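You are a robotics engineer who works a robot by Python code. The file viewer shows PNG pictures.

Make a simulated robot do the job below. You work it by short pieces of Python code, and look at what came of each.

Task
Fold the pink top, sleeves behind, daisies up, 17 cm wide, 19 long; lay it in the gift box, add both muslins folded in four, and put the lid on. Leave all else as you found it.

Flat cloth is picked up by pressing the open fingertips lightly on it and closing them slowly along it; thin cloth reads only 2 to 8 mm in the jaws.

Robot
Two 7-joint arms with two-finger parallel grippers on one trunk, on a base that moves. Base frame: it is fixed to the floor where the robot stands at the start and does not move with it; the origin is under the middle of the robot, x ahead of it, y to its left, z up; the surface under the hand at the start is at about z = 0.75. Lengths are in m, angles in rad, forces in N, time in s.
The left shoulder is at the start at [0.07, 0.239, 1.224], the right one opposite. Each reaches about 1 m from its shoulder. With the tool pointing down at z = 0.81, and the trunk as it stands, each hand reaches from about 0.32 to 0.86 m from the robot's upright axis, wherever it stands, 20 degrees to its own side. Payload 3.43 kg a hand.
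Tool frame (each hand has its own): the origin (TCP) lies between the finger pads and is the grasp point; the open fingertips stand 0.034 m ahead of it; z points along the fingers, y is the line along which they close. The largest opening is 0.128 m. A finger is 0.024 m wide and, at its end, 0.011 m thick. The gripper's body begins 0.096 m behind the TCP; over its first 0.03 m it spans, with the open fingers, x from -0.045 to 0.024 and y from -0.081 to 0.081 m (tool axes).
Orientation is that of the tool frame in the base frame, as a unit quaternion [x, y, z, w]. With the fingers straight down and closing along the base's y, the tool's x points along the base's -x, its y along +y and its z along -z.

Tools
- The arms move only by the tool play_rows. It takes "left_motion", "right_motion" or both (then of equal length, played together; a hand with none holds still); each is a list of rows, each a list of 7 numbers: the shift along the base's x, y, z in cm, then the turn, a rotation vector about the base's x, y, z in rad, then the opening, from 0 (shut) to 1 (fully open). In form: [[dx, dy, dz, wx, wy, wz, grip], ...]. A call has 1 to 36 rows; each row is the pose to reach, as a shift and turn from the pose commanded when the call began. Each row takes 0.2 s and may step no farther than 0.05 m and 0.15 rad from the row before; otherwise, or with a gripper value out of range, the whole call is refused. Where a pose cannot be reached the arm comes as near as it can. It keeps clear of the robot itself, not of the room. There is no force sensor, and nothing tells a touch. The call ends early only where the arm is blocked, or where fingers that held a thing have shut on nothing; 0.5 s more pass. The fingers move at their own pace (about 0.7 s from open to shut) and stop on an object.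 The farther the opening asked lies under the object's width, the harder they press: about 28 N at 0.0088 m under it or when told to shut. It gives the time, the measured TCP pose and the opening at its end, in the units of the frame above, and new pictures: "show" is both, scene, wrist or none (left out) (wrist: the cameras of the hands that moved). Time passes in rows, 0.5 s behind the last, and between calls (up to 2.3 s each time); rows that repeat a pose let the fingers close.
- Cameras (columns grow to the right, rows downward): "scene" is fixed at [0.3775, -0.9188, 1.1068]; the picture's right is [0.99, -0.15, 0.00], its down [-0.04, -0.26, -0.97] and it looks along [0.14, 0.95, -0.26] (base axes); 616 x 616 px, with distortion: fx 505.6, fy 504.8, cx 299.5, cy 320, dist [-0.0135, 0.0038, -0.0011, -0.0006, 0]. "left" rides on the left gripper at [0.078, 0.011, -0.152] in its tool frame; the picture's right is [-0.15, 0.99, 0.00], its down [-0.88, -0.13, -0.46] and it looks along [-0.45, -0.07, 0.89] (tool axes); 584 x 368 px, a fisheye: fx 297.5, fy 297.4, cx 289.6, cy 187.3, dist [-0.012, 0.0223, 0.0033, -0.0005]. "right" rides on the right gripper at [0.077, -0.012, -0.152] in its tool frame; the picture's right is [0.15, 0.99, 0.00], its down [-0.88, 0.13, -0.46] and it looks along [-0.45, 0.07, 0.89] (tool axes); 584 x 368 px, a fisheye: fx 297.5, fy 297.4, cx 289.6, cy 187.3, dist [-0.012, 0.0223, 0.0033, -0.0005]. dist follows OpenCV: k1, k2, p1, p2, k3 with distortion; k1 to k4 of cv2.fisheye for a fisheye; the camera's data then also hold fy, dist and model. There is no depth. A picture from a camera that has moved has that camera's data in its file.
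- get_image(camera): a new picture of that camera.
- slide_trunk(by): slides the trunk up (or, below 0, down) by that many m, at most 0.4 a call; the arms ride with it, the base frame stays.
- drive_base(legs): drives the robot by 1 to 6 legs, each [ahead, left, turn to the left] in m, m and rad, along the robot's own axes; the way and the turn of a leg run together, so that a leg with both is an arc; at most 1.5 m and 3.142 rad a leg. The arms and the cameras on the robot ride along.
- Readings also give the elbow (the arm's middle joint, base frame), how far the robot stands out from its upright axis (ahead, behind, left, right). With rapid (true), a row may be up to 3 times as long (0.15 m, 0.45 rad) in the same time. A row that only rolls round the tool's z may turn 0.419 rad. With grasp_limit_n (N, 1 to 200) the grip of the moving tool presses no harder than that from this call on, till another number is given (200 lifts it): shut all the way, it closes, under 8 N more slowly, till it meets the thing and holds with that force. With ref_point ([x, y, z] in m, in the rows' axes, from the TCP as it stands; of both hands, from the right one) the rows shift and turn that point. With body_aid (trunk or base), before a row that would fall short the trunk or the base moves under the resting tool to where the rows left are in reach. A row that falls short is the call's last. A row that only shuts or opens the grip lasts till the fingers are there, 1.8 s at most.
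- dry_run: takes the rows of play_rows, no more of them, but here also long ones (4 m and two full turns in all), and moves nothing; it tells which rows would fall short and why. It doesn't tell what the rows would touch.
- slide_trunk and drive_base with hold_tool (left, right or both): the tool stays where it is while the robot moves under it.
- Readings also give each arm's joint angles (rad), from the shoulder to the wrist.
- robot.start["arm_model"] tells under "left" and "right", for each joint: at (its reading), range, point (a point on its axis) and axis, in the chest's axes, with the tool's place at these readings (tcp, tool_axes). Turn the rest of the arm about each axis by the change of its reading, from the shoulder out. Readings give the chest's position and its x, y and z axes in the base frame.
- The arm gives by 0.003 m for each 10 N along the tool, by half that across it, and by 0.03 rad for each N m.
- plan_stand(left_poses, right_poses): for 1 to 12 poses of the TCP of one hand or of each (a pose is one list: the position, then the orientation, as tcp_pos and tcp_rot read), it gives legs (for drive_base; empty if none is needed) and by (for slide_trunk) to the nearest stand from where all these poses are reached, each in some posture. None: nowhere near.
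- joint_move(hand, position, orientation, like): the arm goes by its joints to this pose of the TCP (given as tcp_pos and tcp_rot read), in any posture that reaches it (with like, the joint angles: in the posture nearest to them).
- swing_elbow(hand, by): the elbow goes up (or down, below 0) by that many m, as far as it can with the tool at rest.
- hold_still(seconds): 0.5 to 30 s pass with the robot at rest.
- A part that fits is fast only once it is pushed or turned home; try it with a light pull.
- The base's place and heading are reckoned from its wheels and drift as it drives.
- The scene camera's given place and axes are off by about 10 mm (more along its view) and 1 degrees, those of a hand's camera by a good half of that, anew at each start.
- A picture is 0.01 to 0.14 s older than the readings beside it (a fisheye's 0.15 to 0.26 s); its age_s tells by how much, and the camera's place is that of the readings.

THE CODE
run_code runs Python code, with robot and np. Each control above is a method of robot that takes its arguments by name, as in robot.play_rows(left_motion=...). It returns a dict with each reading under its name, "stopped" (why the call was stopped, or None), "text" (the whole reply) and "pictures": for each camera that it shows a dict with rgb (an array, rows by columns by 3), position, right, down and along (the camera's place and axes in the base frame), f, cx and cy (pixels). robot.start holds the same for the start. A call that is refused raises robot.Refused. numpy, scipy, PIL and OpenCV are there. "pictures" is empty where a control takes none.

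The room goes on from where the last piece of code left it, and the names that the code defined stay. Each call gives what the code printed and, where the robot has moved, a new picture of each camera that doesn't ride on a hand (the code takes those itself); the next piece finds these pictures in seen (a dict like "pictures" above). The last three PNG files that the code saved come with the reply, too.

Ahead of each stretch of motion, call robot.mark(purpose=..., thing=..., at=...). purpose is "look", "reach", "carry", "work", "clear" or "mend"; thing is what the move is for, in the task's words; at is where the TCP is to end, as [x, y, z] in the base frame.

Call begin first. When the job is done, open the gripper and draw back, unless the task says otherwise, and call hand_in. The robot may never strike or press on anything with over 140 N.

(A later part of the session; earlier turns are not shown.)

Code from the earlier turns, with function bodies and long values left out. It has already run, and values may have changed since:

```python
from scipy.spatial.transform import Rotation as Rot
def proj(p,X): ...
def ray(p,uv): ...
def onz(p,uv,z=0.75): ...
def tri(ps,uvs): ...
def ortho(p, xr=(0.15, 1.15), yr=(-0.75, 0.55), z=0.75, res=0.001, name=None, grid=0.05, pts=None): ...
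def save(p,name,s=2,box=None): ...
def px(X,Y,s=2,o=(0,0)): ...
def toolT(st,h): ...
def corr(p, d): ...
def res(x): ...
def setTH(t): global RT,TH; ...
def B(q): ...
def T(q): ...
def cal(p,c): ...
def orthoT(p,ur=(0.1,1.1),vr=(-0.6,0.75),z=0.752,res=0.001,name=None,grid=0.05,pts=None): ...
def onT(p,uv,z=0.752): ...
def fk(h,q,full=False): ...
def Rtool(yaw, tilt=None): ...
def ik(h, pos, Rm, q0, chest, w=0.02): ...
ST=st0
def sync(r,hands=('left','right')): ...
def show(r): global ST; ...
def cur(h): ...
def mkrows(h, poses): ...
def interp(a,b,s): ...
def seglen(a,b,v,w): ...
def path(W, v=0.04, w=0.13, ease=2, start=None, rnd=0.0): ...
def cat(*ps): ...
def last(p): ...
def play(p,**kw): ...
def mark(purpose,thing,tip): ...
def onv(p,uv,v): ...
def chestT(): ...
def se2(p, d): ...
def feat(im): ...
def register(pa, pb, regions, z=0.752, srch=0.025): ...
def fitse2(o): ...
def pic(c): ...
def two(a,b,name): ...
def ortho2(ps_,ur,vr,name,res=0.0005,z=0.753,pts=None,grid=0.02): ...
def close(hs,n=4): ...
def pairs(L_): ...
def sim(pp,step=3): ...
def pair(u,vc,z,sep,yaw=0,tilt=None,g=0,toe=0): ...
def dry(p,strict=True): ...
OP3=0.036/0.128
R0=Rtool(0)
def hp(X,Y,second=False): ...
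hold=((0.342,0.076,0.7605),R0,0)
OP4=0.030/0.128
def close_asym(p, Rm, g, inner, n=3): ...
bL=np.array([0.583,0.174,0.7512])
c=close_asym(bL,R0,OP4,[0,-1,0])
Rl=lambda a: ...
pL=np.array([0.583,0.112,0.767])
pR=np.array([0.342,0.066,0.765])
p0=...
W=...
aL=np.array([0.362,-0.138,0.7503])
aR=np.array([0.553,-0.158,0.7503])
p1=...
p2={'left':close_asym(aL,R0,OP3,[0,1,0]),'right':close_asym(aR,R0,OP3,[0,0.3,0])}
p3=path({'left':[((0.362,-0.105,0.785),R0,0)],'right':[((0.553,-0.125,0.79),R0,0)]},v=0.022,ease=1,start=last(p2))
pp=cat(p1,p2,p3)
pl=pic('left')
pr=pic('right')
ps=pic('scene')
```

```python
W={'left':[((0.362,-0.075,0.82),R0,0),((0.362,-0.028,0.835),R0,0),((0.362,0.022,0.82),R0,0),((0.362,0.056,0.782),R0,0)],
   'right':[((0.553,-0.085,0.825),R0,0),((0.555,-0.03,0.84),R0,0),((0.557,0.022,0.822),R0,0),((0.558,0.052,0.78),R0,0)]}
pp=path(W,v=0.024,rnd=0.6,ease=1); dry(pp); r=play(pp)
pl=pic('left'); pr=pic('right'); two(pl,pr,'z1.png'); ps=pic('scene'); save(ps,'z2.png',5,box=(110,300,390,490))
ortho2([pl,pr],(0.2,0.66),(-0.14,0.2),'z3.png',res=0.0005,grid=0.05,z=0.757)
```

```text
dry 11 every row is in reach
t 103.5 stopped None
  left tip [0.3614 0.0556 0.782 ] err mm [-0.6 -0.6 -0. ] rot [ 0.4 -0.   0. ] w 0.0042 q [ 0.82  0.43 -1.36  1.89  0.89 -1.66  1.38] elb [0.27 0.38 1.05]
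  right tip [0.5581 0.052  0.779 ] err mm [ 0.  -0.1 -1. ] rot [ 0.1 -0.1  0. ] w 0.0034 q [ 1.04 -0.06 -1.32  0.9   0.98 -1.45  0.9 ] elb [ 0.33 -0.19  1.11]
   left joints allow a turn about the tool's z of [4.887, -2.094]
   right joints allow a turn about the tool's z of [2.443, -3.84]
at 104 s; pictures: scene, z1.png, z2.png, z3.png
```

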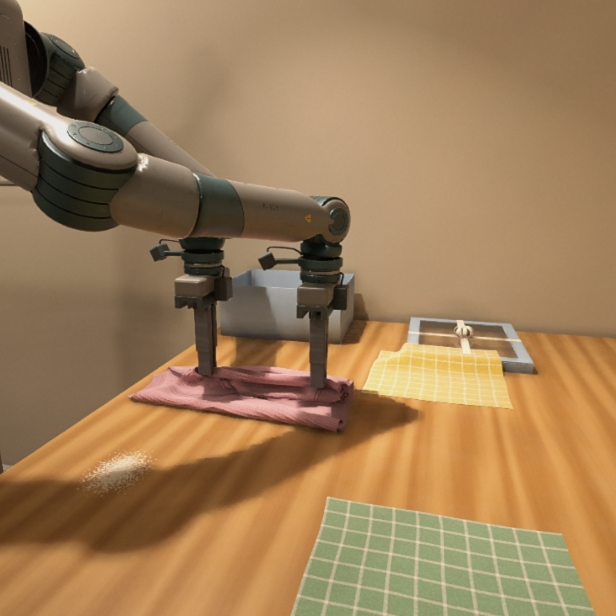

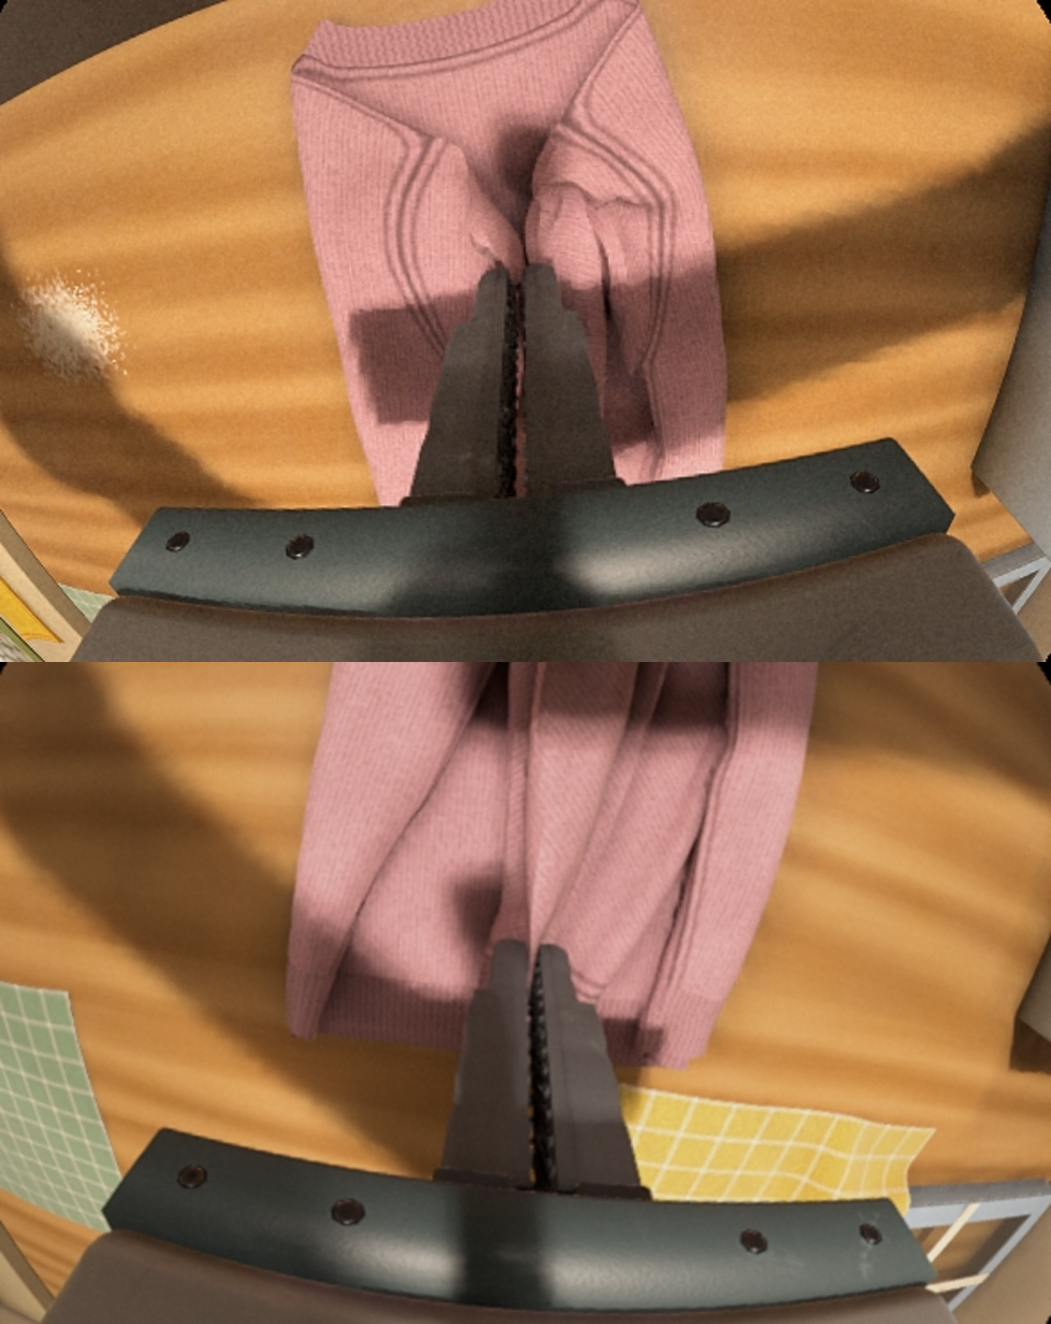

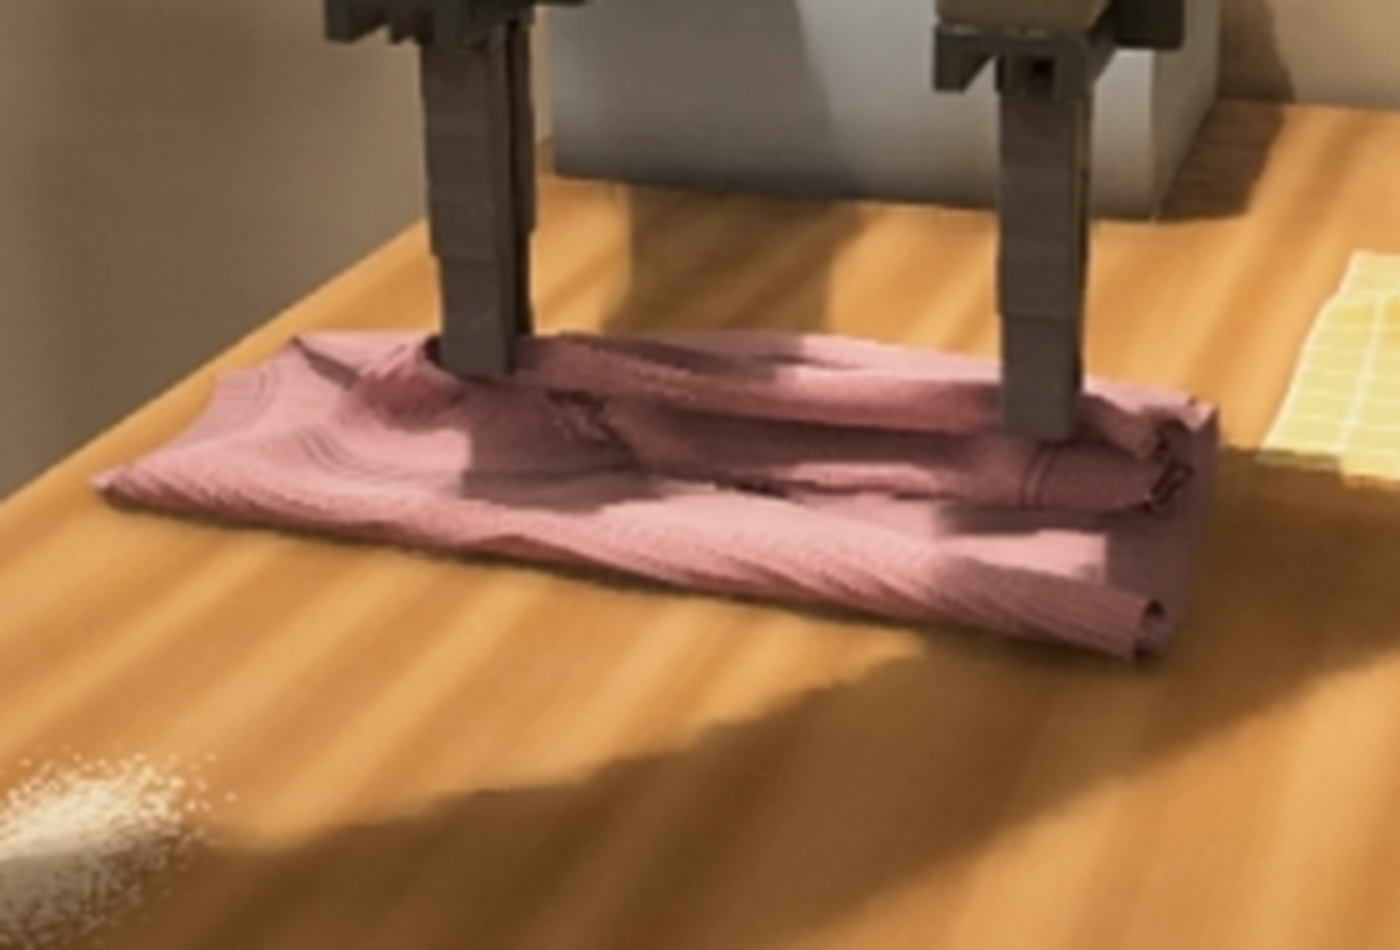

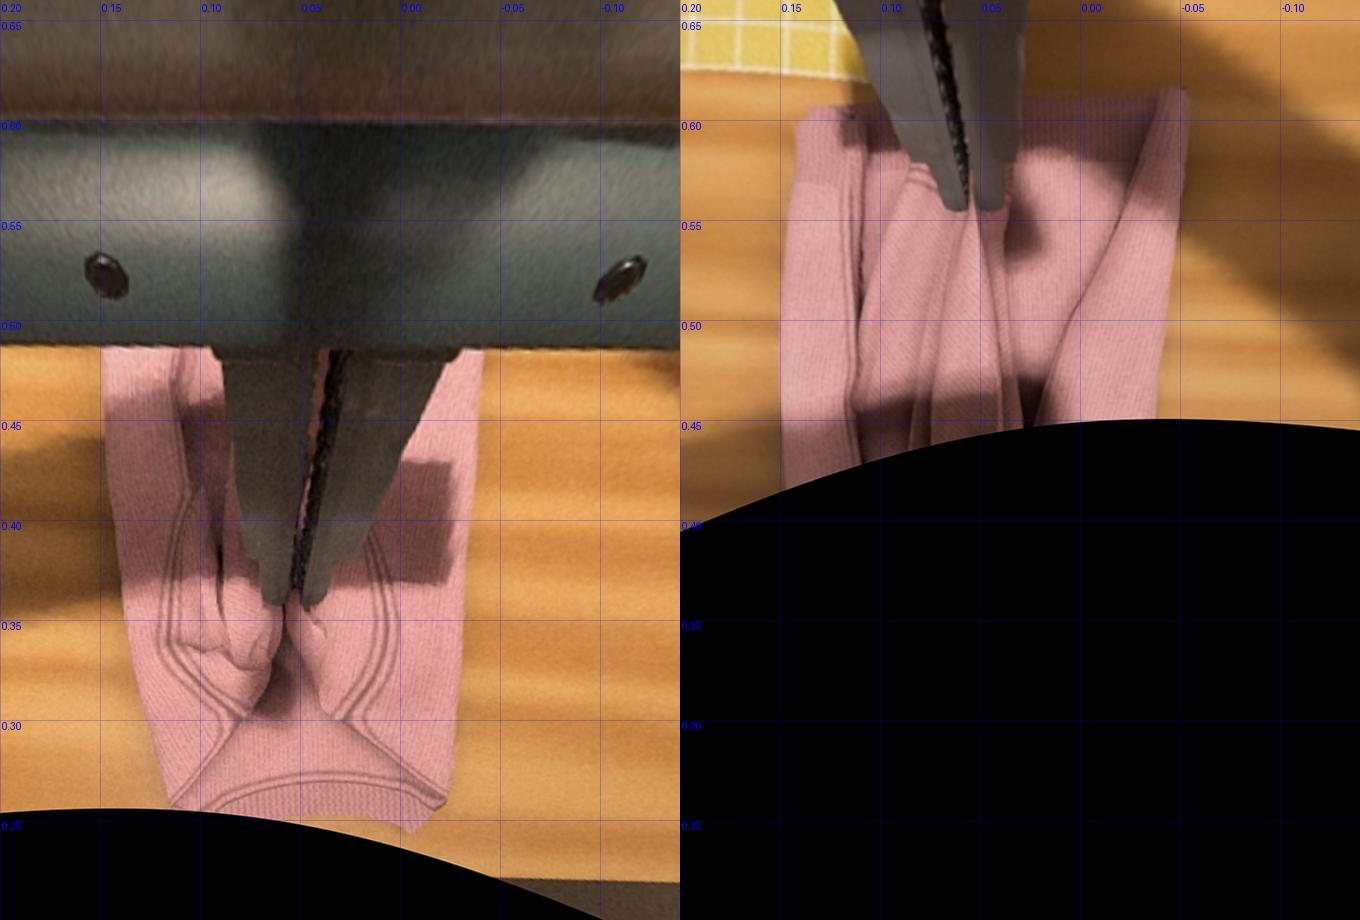

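```python
mark('reach','pink top',(0.563,-0.027,0.755))
hold=((0.362,0.057,0.768),R0,0)
pR=np.array([0.558,0.052,0.769]); OP5=0.028/0.128
p0={'left':[((0.362,0.056,0.775),R0,0),hold,hold,hold,hold],'right':[(pR+[0,0,0.004],R0,0),(pR,R0,0),(pR,R0,0.13),(pR,R0,0.18),(pR+[0,0,0.002],R0,OP5)]}
p1=path({'right':[((0.558,0.05,0.805),R0,OP5),((0.563,-0.022,0.805),R0,OP5),((0.563,-0.027,0.79),R0,OP5)],'left':[hold]*3},v=0.035,rnd=0.5,ease=1,start=last(p0))
pp=cat(p0,p1); dry(pp); r=play(pp)
pl=pic('left'); pr=pic('right'); two(pl,pr,'z1.png'); ps=pic('scene'); save(ps,'z2.png',5,box=(110,300,390,490))
ortho2([pl,pr],(0.2,0.66),(-0.14,0.2),'z3.png',res=0.0005,grid=0.05,z=0.762)
```

```text
dry 10 every row is in reach
t 106.3 stopped None
  left tip [0.3618 0.0565 0.7675] err mm [-0.2 -0.7 -0.5] rot [ 0.4 -0.   0. ] w 0.0042 q [ 0.81  0.43 -1.37  1.86  0.87 -1.63  1.37] elb [0.27 0.38 1.04]
  right tip [ 0.5632 -0.0278  0.7895] err mm [ 0.3 -0.8 -0.5] rot [ 0.1  0.1 -0.1] w 0.0283 q [ 1.04  0.12 -1.3   1.08  1.02 -1.48  0.89] elb [ 0.33 -0.27  1.11]
   left joints allow a turn about the tool's z of [4.887, -2.094]
   right joints allow a turn about the tool's z of [2.618, -3.84]
at 106 s; pictures: scene, z1.png, z2.png, z3.png
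```

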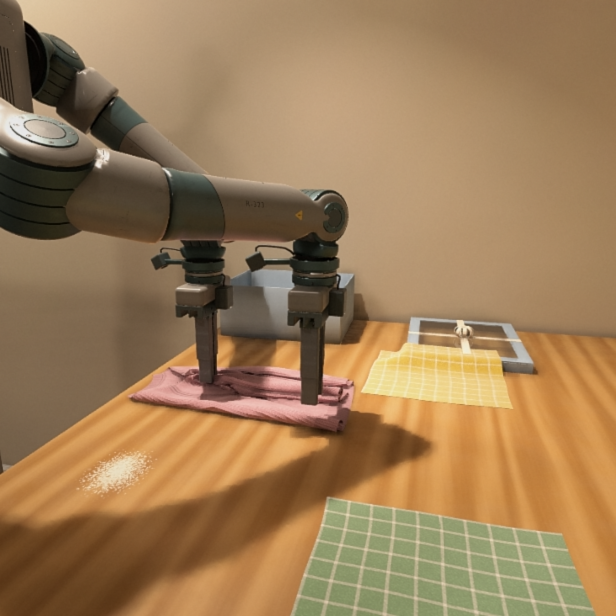

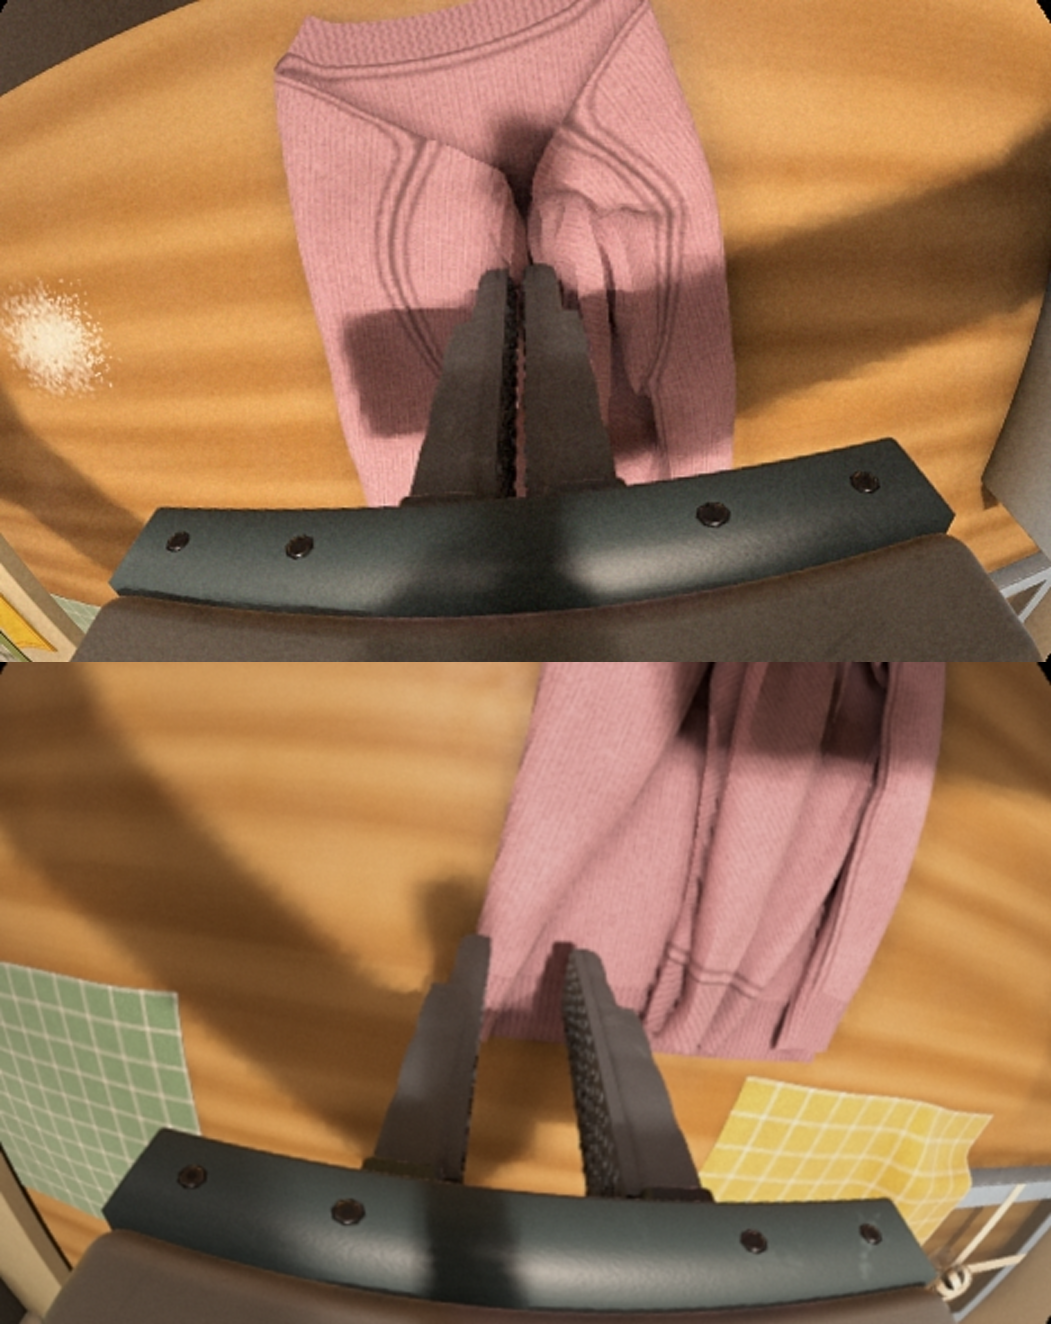

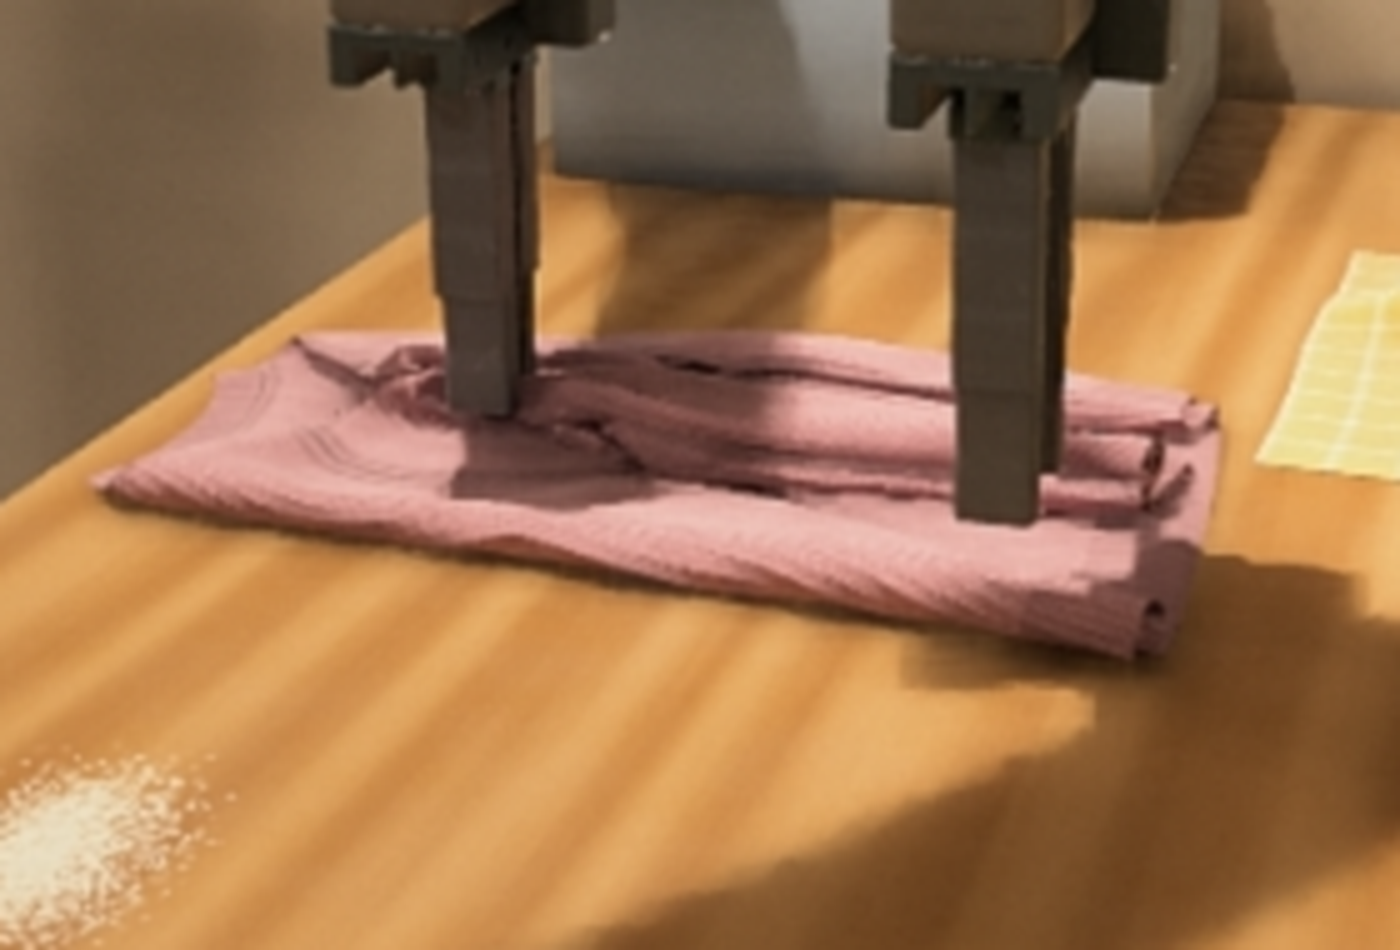

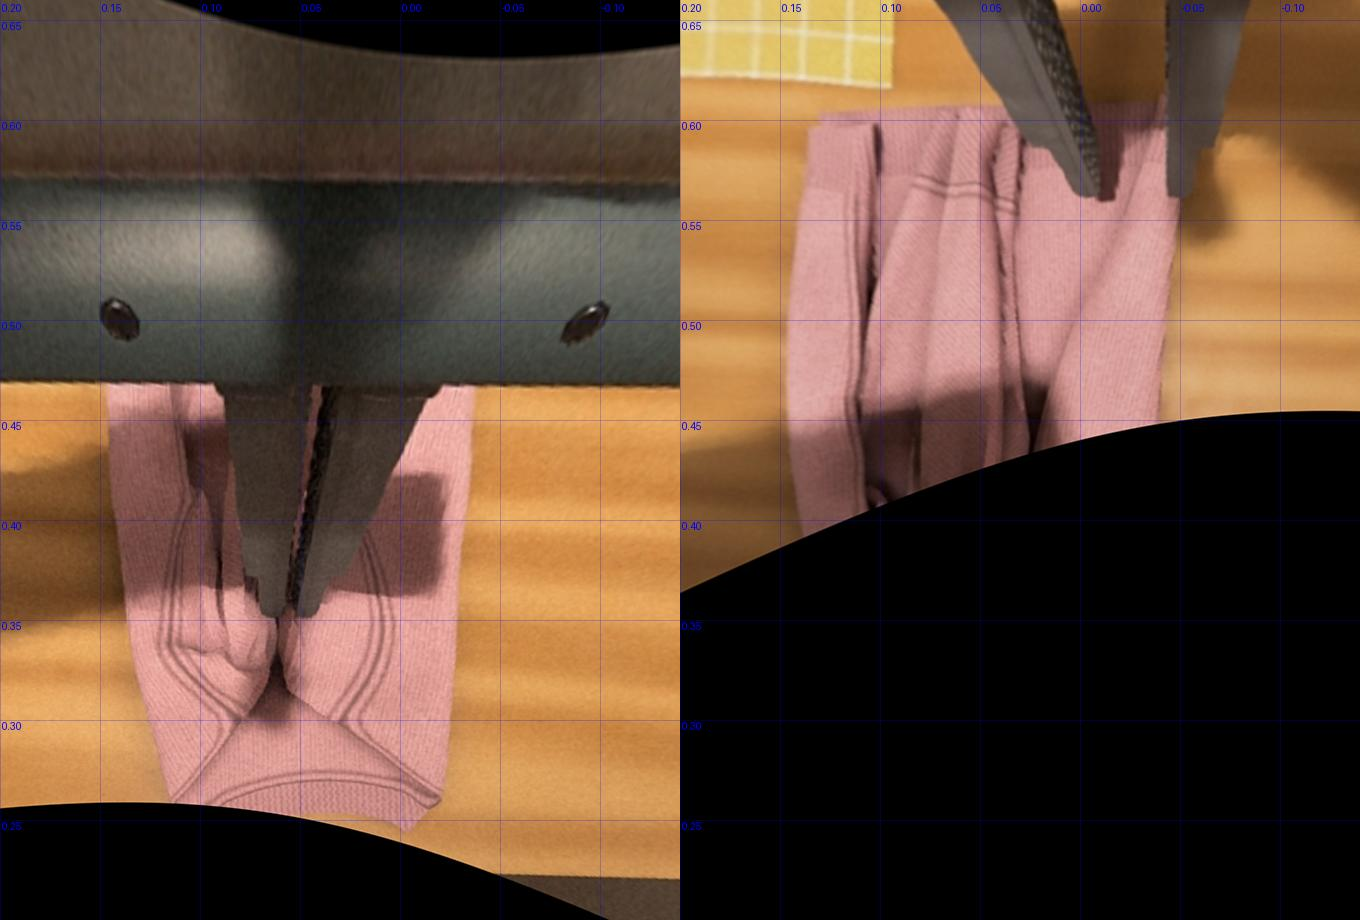

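```python
mark('work','pink top',(0.548,0.011,0.766))
bR=np.array([0.548,-0.022,0.7538])
p1=path({'right':[(bR+[0,0,0.02],R0,OP5),(bR,R0,OP5)],'left':[hold]*2},v=0.018,ease=1)
c=close_asym(bR,R0,OP5,[0,1,0]); p2={'right':c,'left':[hold]*len(c)}
p3=path({'right':[((0.548,-0.002,0.770),R0,0),((0.548,0.011,0.768),R0,0)],'left':[hold]*2},v=0.012,ease=1,start=last(p2))
pp=cat(p1,p2,p3); dry(pp); r=play(pp)
pl=pic('left'); pr=pic('right'); two(pl,pr,'z1.png'); ps=pic('scene'); save(ps,'z2.png',5,box=(110,300,390,490))
ortho2([pl,pr],(0.2,0.66),(-0.14,0.2),'z3.png',res=0.0005,grid=0.05,z=0.760)
```

```text
dry 15 every row is in reach
t 114.8 stopped None
  left tip [0.3617 0.0567 0.7677] err mm [-0.4 -0.6 -0.3] rot [ 0.4 -0.  -0.1] w 0.0042 q [ 0.81  0.43 -1.37  1.86  0.87 -1.63  1.37] elb [0.27 0.38 1.04]
  right tip [0.5479 0.0104 0.767 ] err mm [-0.  -0.7 -1. ] rot [ 0.2  0.  -0.1] w 0.0029 q [ 1.01  0.05 -1.33  1.04  0.99 -1.45  0.92] elb [ 0.32 -0.24  1.1 ]
   left joints allow a turn about the tool's z of [4.887, -2.094]
   right joints allow a turn about the tool's z of [2.443, -4.014]
at 115 s; pictures: scene, z1.png, z2.png, z3.png
```

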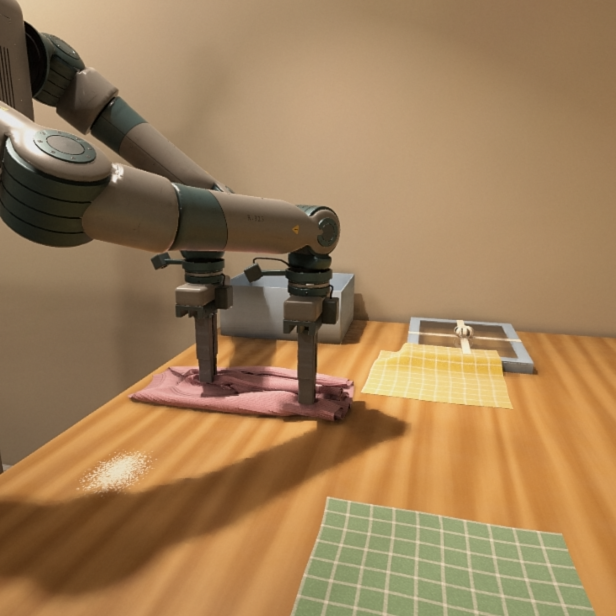

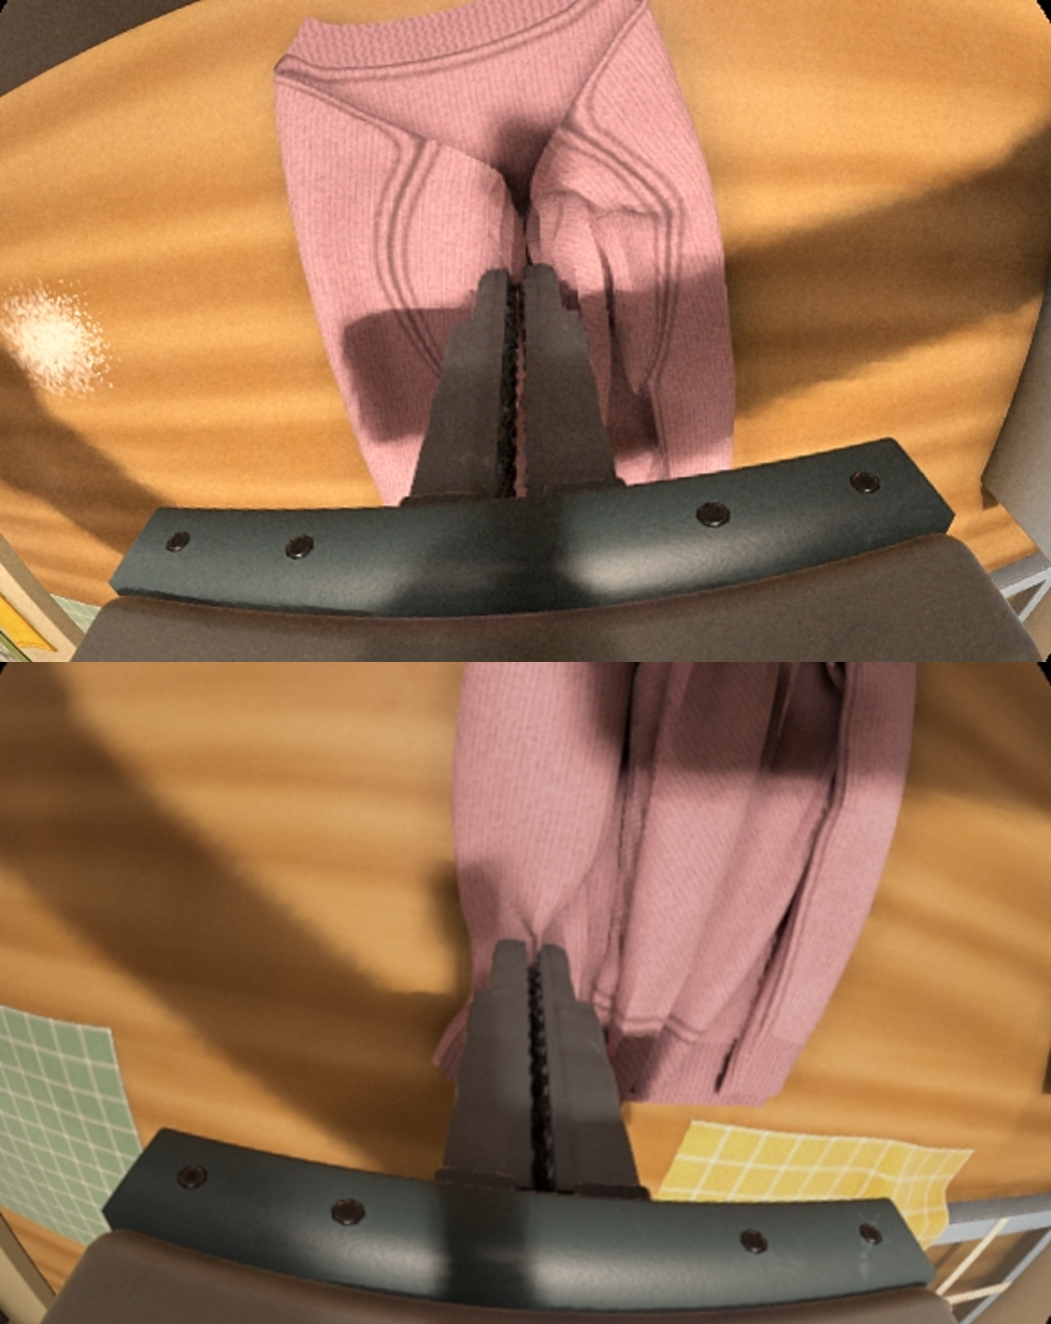

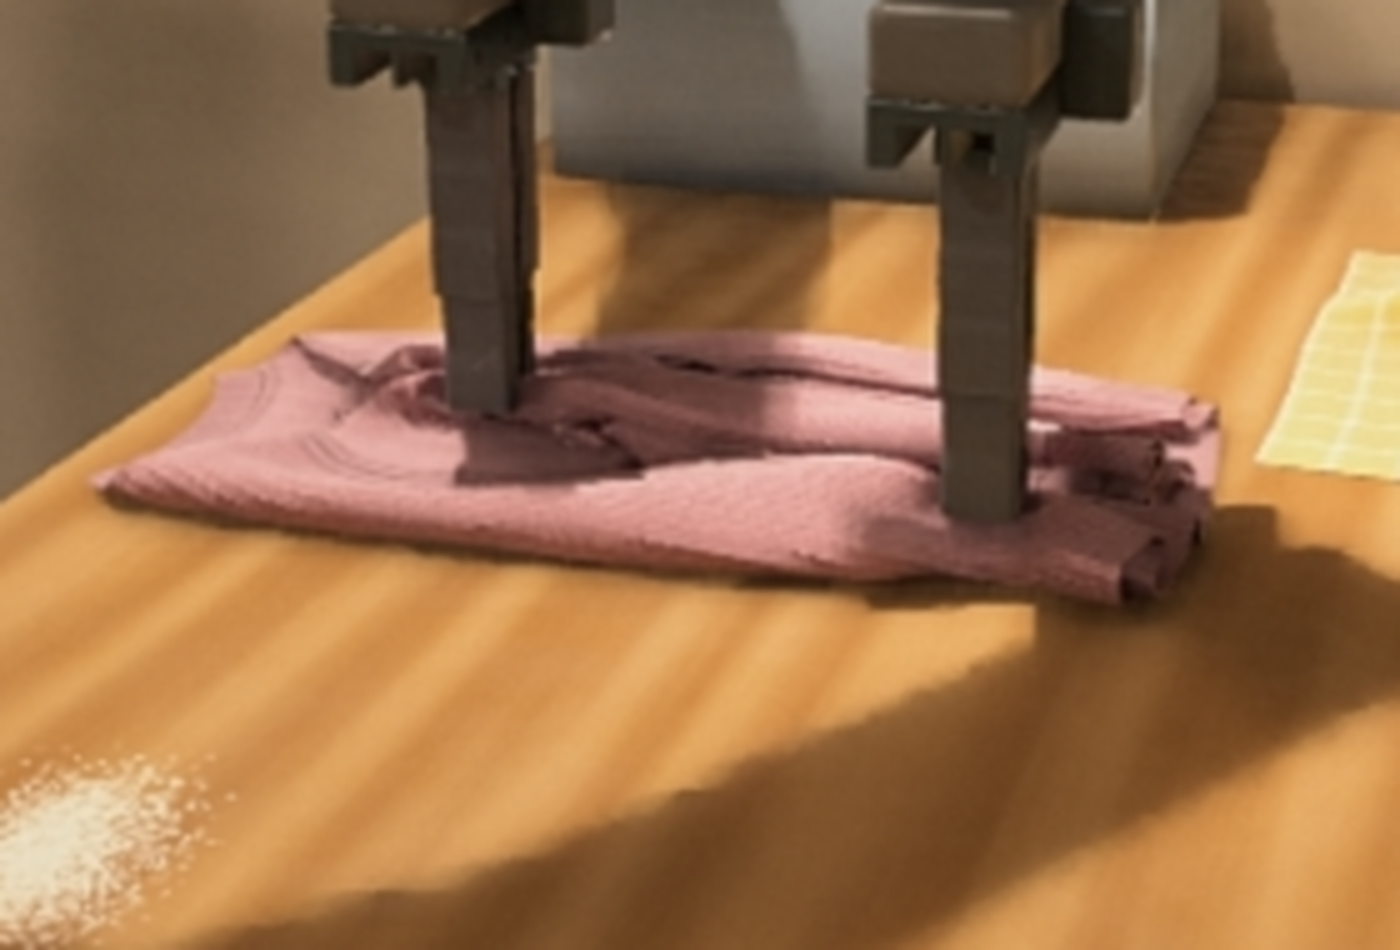

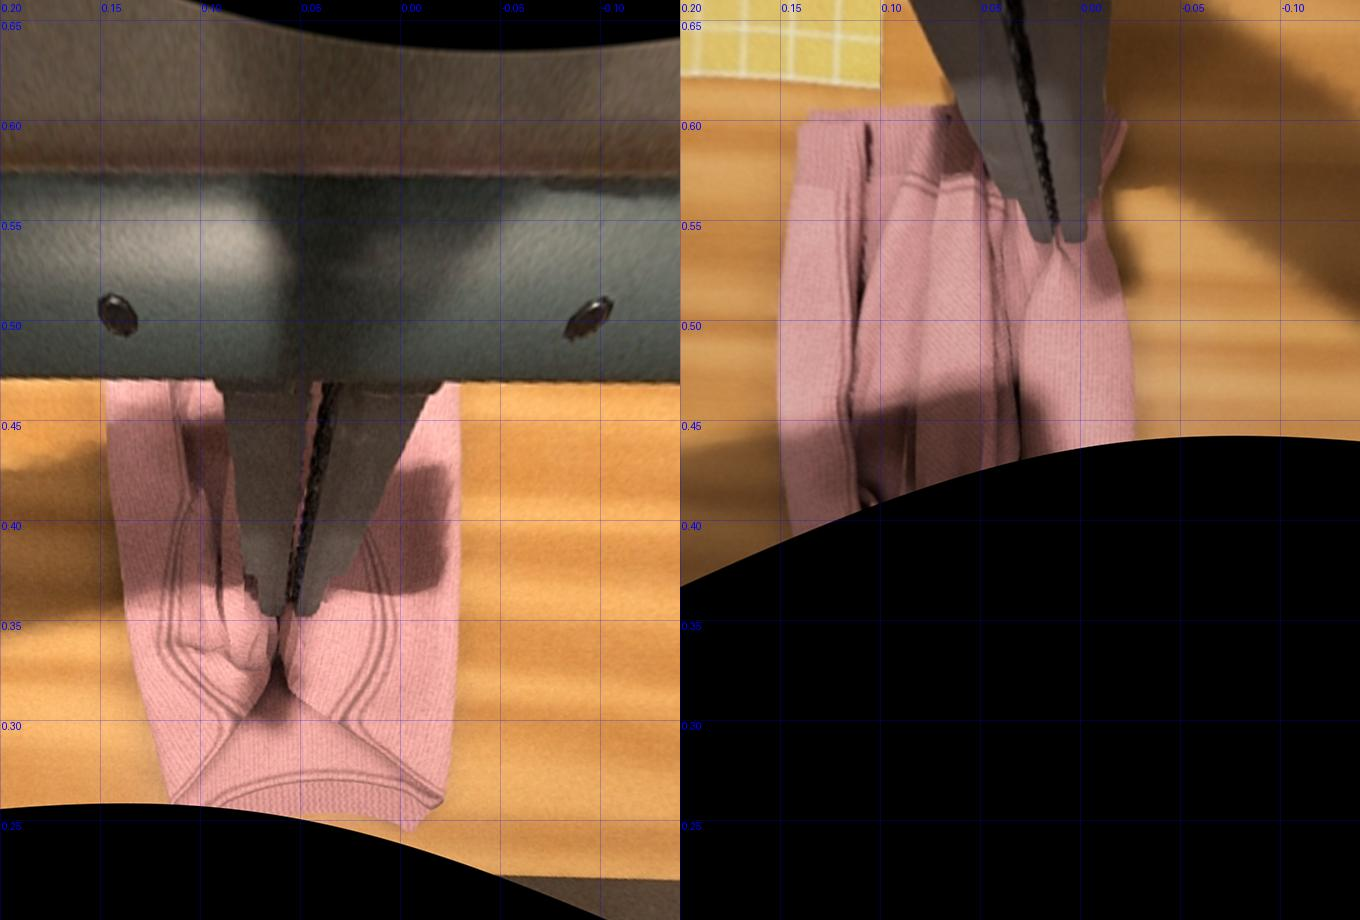

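```python
def pair2(u,vc,z,sep,out=8,pitch=0,g=0,yaw=0):
    Rz=Rot.from_euler('z',yaw,degrees=True).as_matrix(); Rp=Rot.from_euler('y',pitch,degrees=True).as_matrix()
    d=Rz@np.array([0,sep/2,0]); c=np.array([u,vc,z])
    return (c+d,Rz@Rp@Rtool(-90,[-out,0,0]),g),(c-d,Rz@Rp@Rtool(90,[out,0,0]),g)
print(pair2(0,0,0,.1)[0][1][:,2])
for out in [0,3,6,9]:
    W=pairs([pair2(0.40,0.045,0.85,0.25,out),pair2(0.268,0.045,0.80,0.115,out),pair2(0.268,0.045,0.752,0.115,out),pair2(0.45,0.05,0.92,0.115,out),pair2(0.60,0.055,0.78,0.115,out)])
    print(out,robot.dry_run(**{h+'_motion':mkrows(h,W[h]) for h in W})['text'])
```

```text
[ 0.         -0.1391731  -0.99026807]
0 every row is in reach
3 every row is in reach
6 every row is in reach
9 every row is in reach
at 115 s; pictures: scene
```

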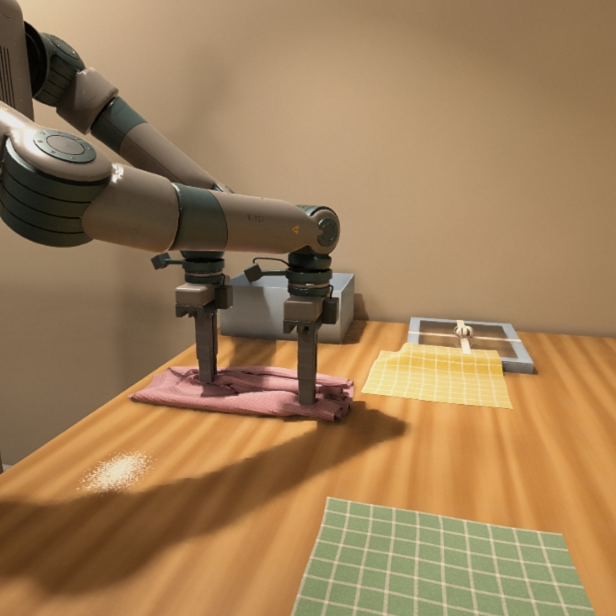

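```python
for sep in [0.10,0.08,0.05,0.0]:
    W=pairs([pair2(0.40,0.045,0.85,0.25,0),pair2(0.268,0.045,0.80,sep,0)])
    print(sep,robot.dry_run(**{h+'_motion':mkrows(h,W[h]) for h in W})['text'])
save(ps,'z1.png',5,box=(130,160,370,400))
for h in ['left','right']:
    pts=fk(h,ST[h+'_joint angles'],True)[2]+np.array([0,0,0]); 
    A=np.array(ST['chest axes']).T
    w=np.array(ST['chest position'])+pts[5]@Rot.from_euler('z',ST['robot x, y, heading'][2]).as_matrix().T
    print(h,T(w).round(3),'mm per zoomed px',(w-ps['position'])@ps['along']/505.6/5*1000)
```

```text
0.1 every row is in reach
0.08 every row is in reach
0.05 left hand would fall short: row 2 (row 2: the arm would meet the other arm; short by 0.032 m and 0.0 rad; another posture of the arm reaches the last pose; with body_aid the robot looks for a place from which the rows are in reach)
right hand would fall short: row 2 (row 2: the arm would meet the other arm; short by 0.02 m and 0.0 rad; another posture of the arm reaches the last pose; with body_aid the robot looks for a place from which the rows are in reach)
0.0 left hand would fall short: row 2 (row 2: the arm would meet the other arm; short by 0.063 m and 0.0 rad; another posture of the arm reaches the last pose; with body_aid the robot looks for a place from which the rows are in reach)
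right hand would fall short: row 2 (row 2: the arm would meet the other arm; short by 0.059 m and 0.0 rad; the last pose is in reach with the trunk moved by -0.15 m; with body_aid the robot looks for a place from which the rows are in reach)
left [0.358 0.057 1.042] mm per zoomed px 0.3228685430565785
right [0.545 0.012 1.044] mm per zoomed px 0.29042776831596684
at 115 s; pictures: scene, z1.png
```

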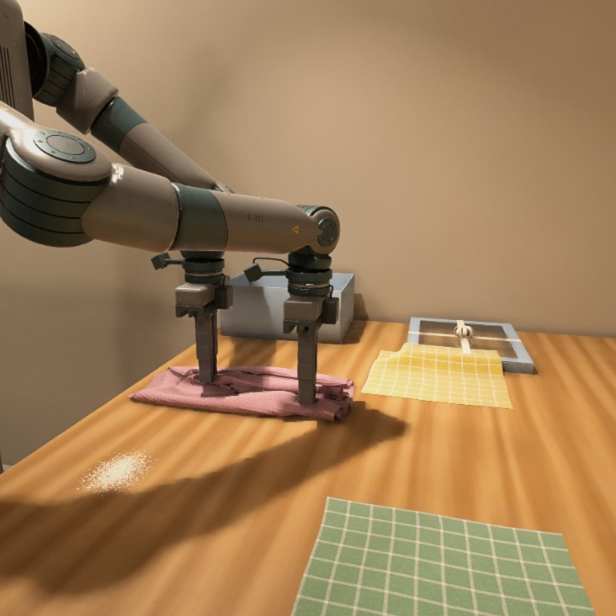

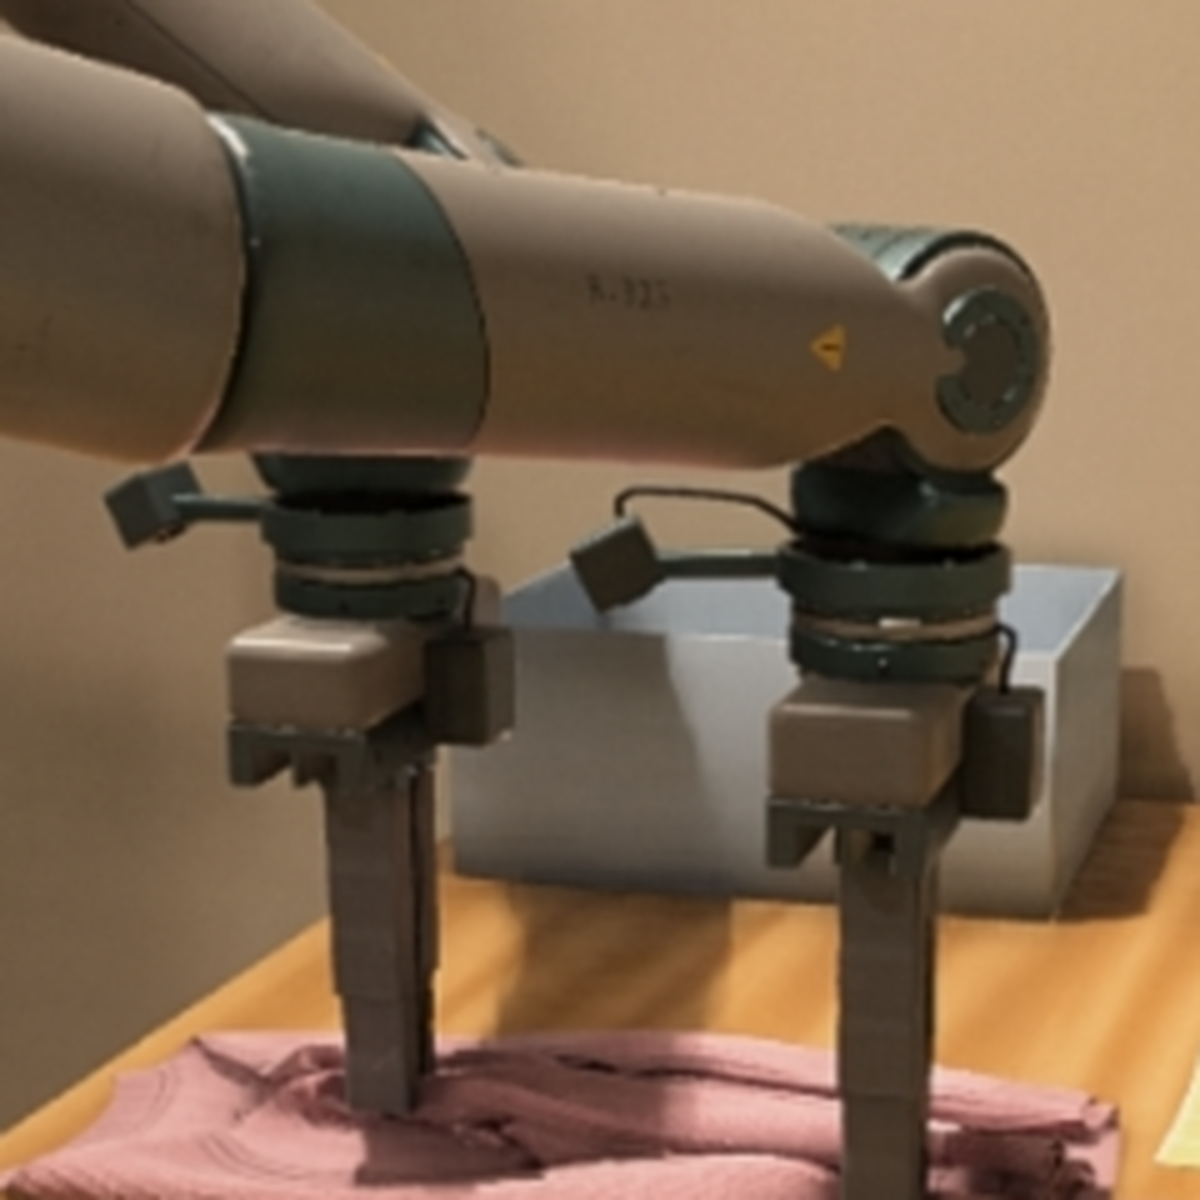

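```python
mark('clear','pink top',(0.548,0.0,0.81))
pL=np.array(hold[0]); pR=np.array([0.548,0.001,0.765])
p0={'left':[hold,hold,(pL,R0,0.13),(pL,R0,0.17),(pL+[0,0,0.003],R0,0.2)],'right':[((0.548,0.006,0.767),R0,0),(pR,R0,0),(pR,R0,0.12),(pR+[0,0,0.002],R0,0.16),(pR+[0,0,0.005],R0,0.18)]}
r=play(cat(p0,path({'left':[((0.362,0.06,0.80),R0,0.2)],'right':[((0.548,-0.002,0.80),R0,0.2)]},v=0.03,ease=0,start=last(p0))))
mark('reach','pink top',(0.265,0.10,0.75))
OP6=0.030/0.128
a,b=pair2(0.30,0.045,0.835,0.16,2,g=OP6); a2,b2=pair2(0.275,0.045,0.81,0.118,2,g=OP6)
W={'left':[((0.34,0.12,0.835),Rtool(-40),OP6),a,a2],'right':[((0.46,-0.07,0.835),Rtool(40),OP6),b,b2]}
pp=path(W,v=0.042,w=0.145,rnd=0.8,ease=1); dry(pp); r=play(pp)
pl=pic('left'); pr=pic('right'); two(pl,pr,'z1.png'); ps=pic('scene'); save(ps,'z2.png',5,box=(110,300,390,490))
ortho2([pl,pr,ps],(0.2,0.66),(-0.10,0.2),'z3.png',res=0.0006,grid=0.05,z=0.757)
```

```text
t 117.0 stopped None
  left tip [0.3619 0.06   0.7994] err mm [-0.  -0.2 -0.6] rot [0.3 0.1 0. ] w 0.0252 q [ 0.85  0.44 -1.35  1.92  0.92 -1.68  1.4 ] elb [0.27 0.39 1.06]
  right tip [ 0.5485 -0.0029  0.7988] err mm [ 0.6 -1.1 -1.2] rot [ 0.2  0.2 -0.1] w 0.0239 q [ 1.04  0.1  -1.3   1.13  1.01 -1.51  0.95] elb [ 0.33 -0.26  1.11]
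   left joints allow a turn about the tool's z of [4.887, -1.92]
   right joints allow a turn about the tool's z of [2.618, -4.014]
dry 13 every row is in reach
t 120.2 stopped None
  left tip [0.2746 0.1033 0.8099] err mm [-0.5 -0.8 -0.1] rot [ 0.1 -0.1 -0.1] w 0.0283 q [ 0.98  0.61 -1.66  2.22  0.92 -1.51  0.1 ] elb [0.28 0.45 1.11]
  right tip [ 0.2742 -0.015   0.8092] err mm [-0.6 -1.  -0.8] rot [0.1 0.2 0.2] w 0.0298 q [ 0.99  0.34 -1.65  2.08  0.96 -1.56  0.14] elb [ 0.29 -0.36  1.09]
   left joints allow a turn about the tool's z of [3.665, -3.316]
   right joints allow a turn about the tool's z of [3.316, -3.665]
at 120 s; pictures: scene, z1.png, z2.png, z3.png
```

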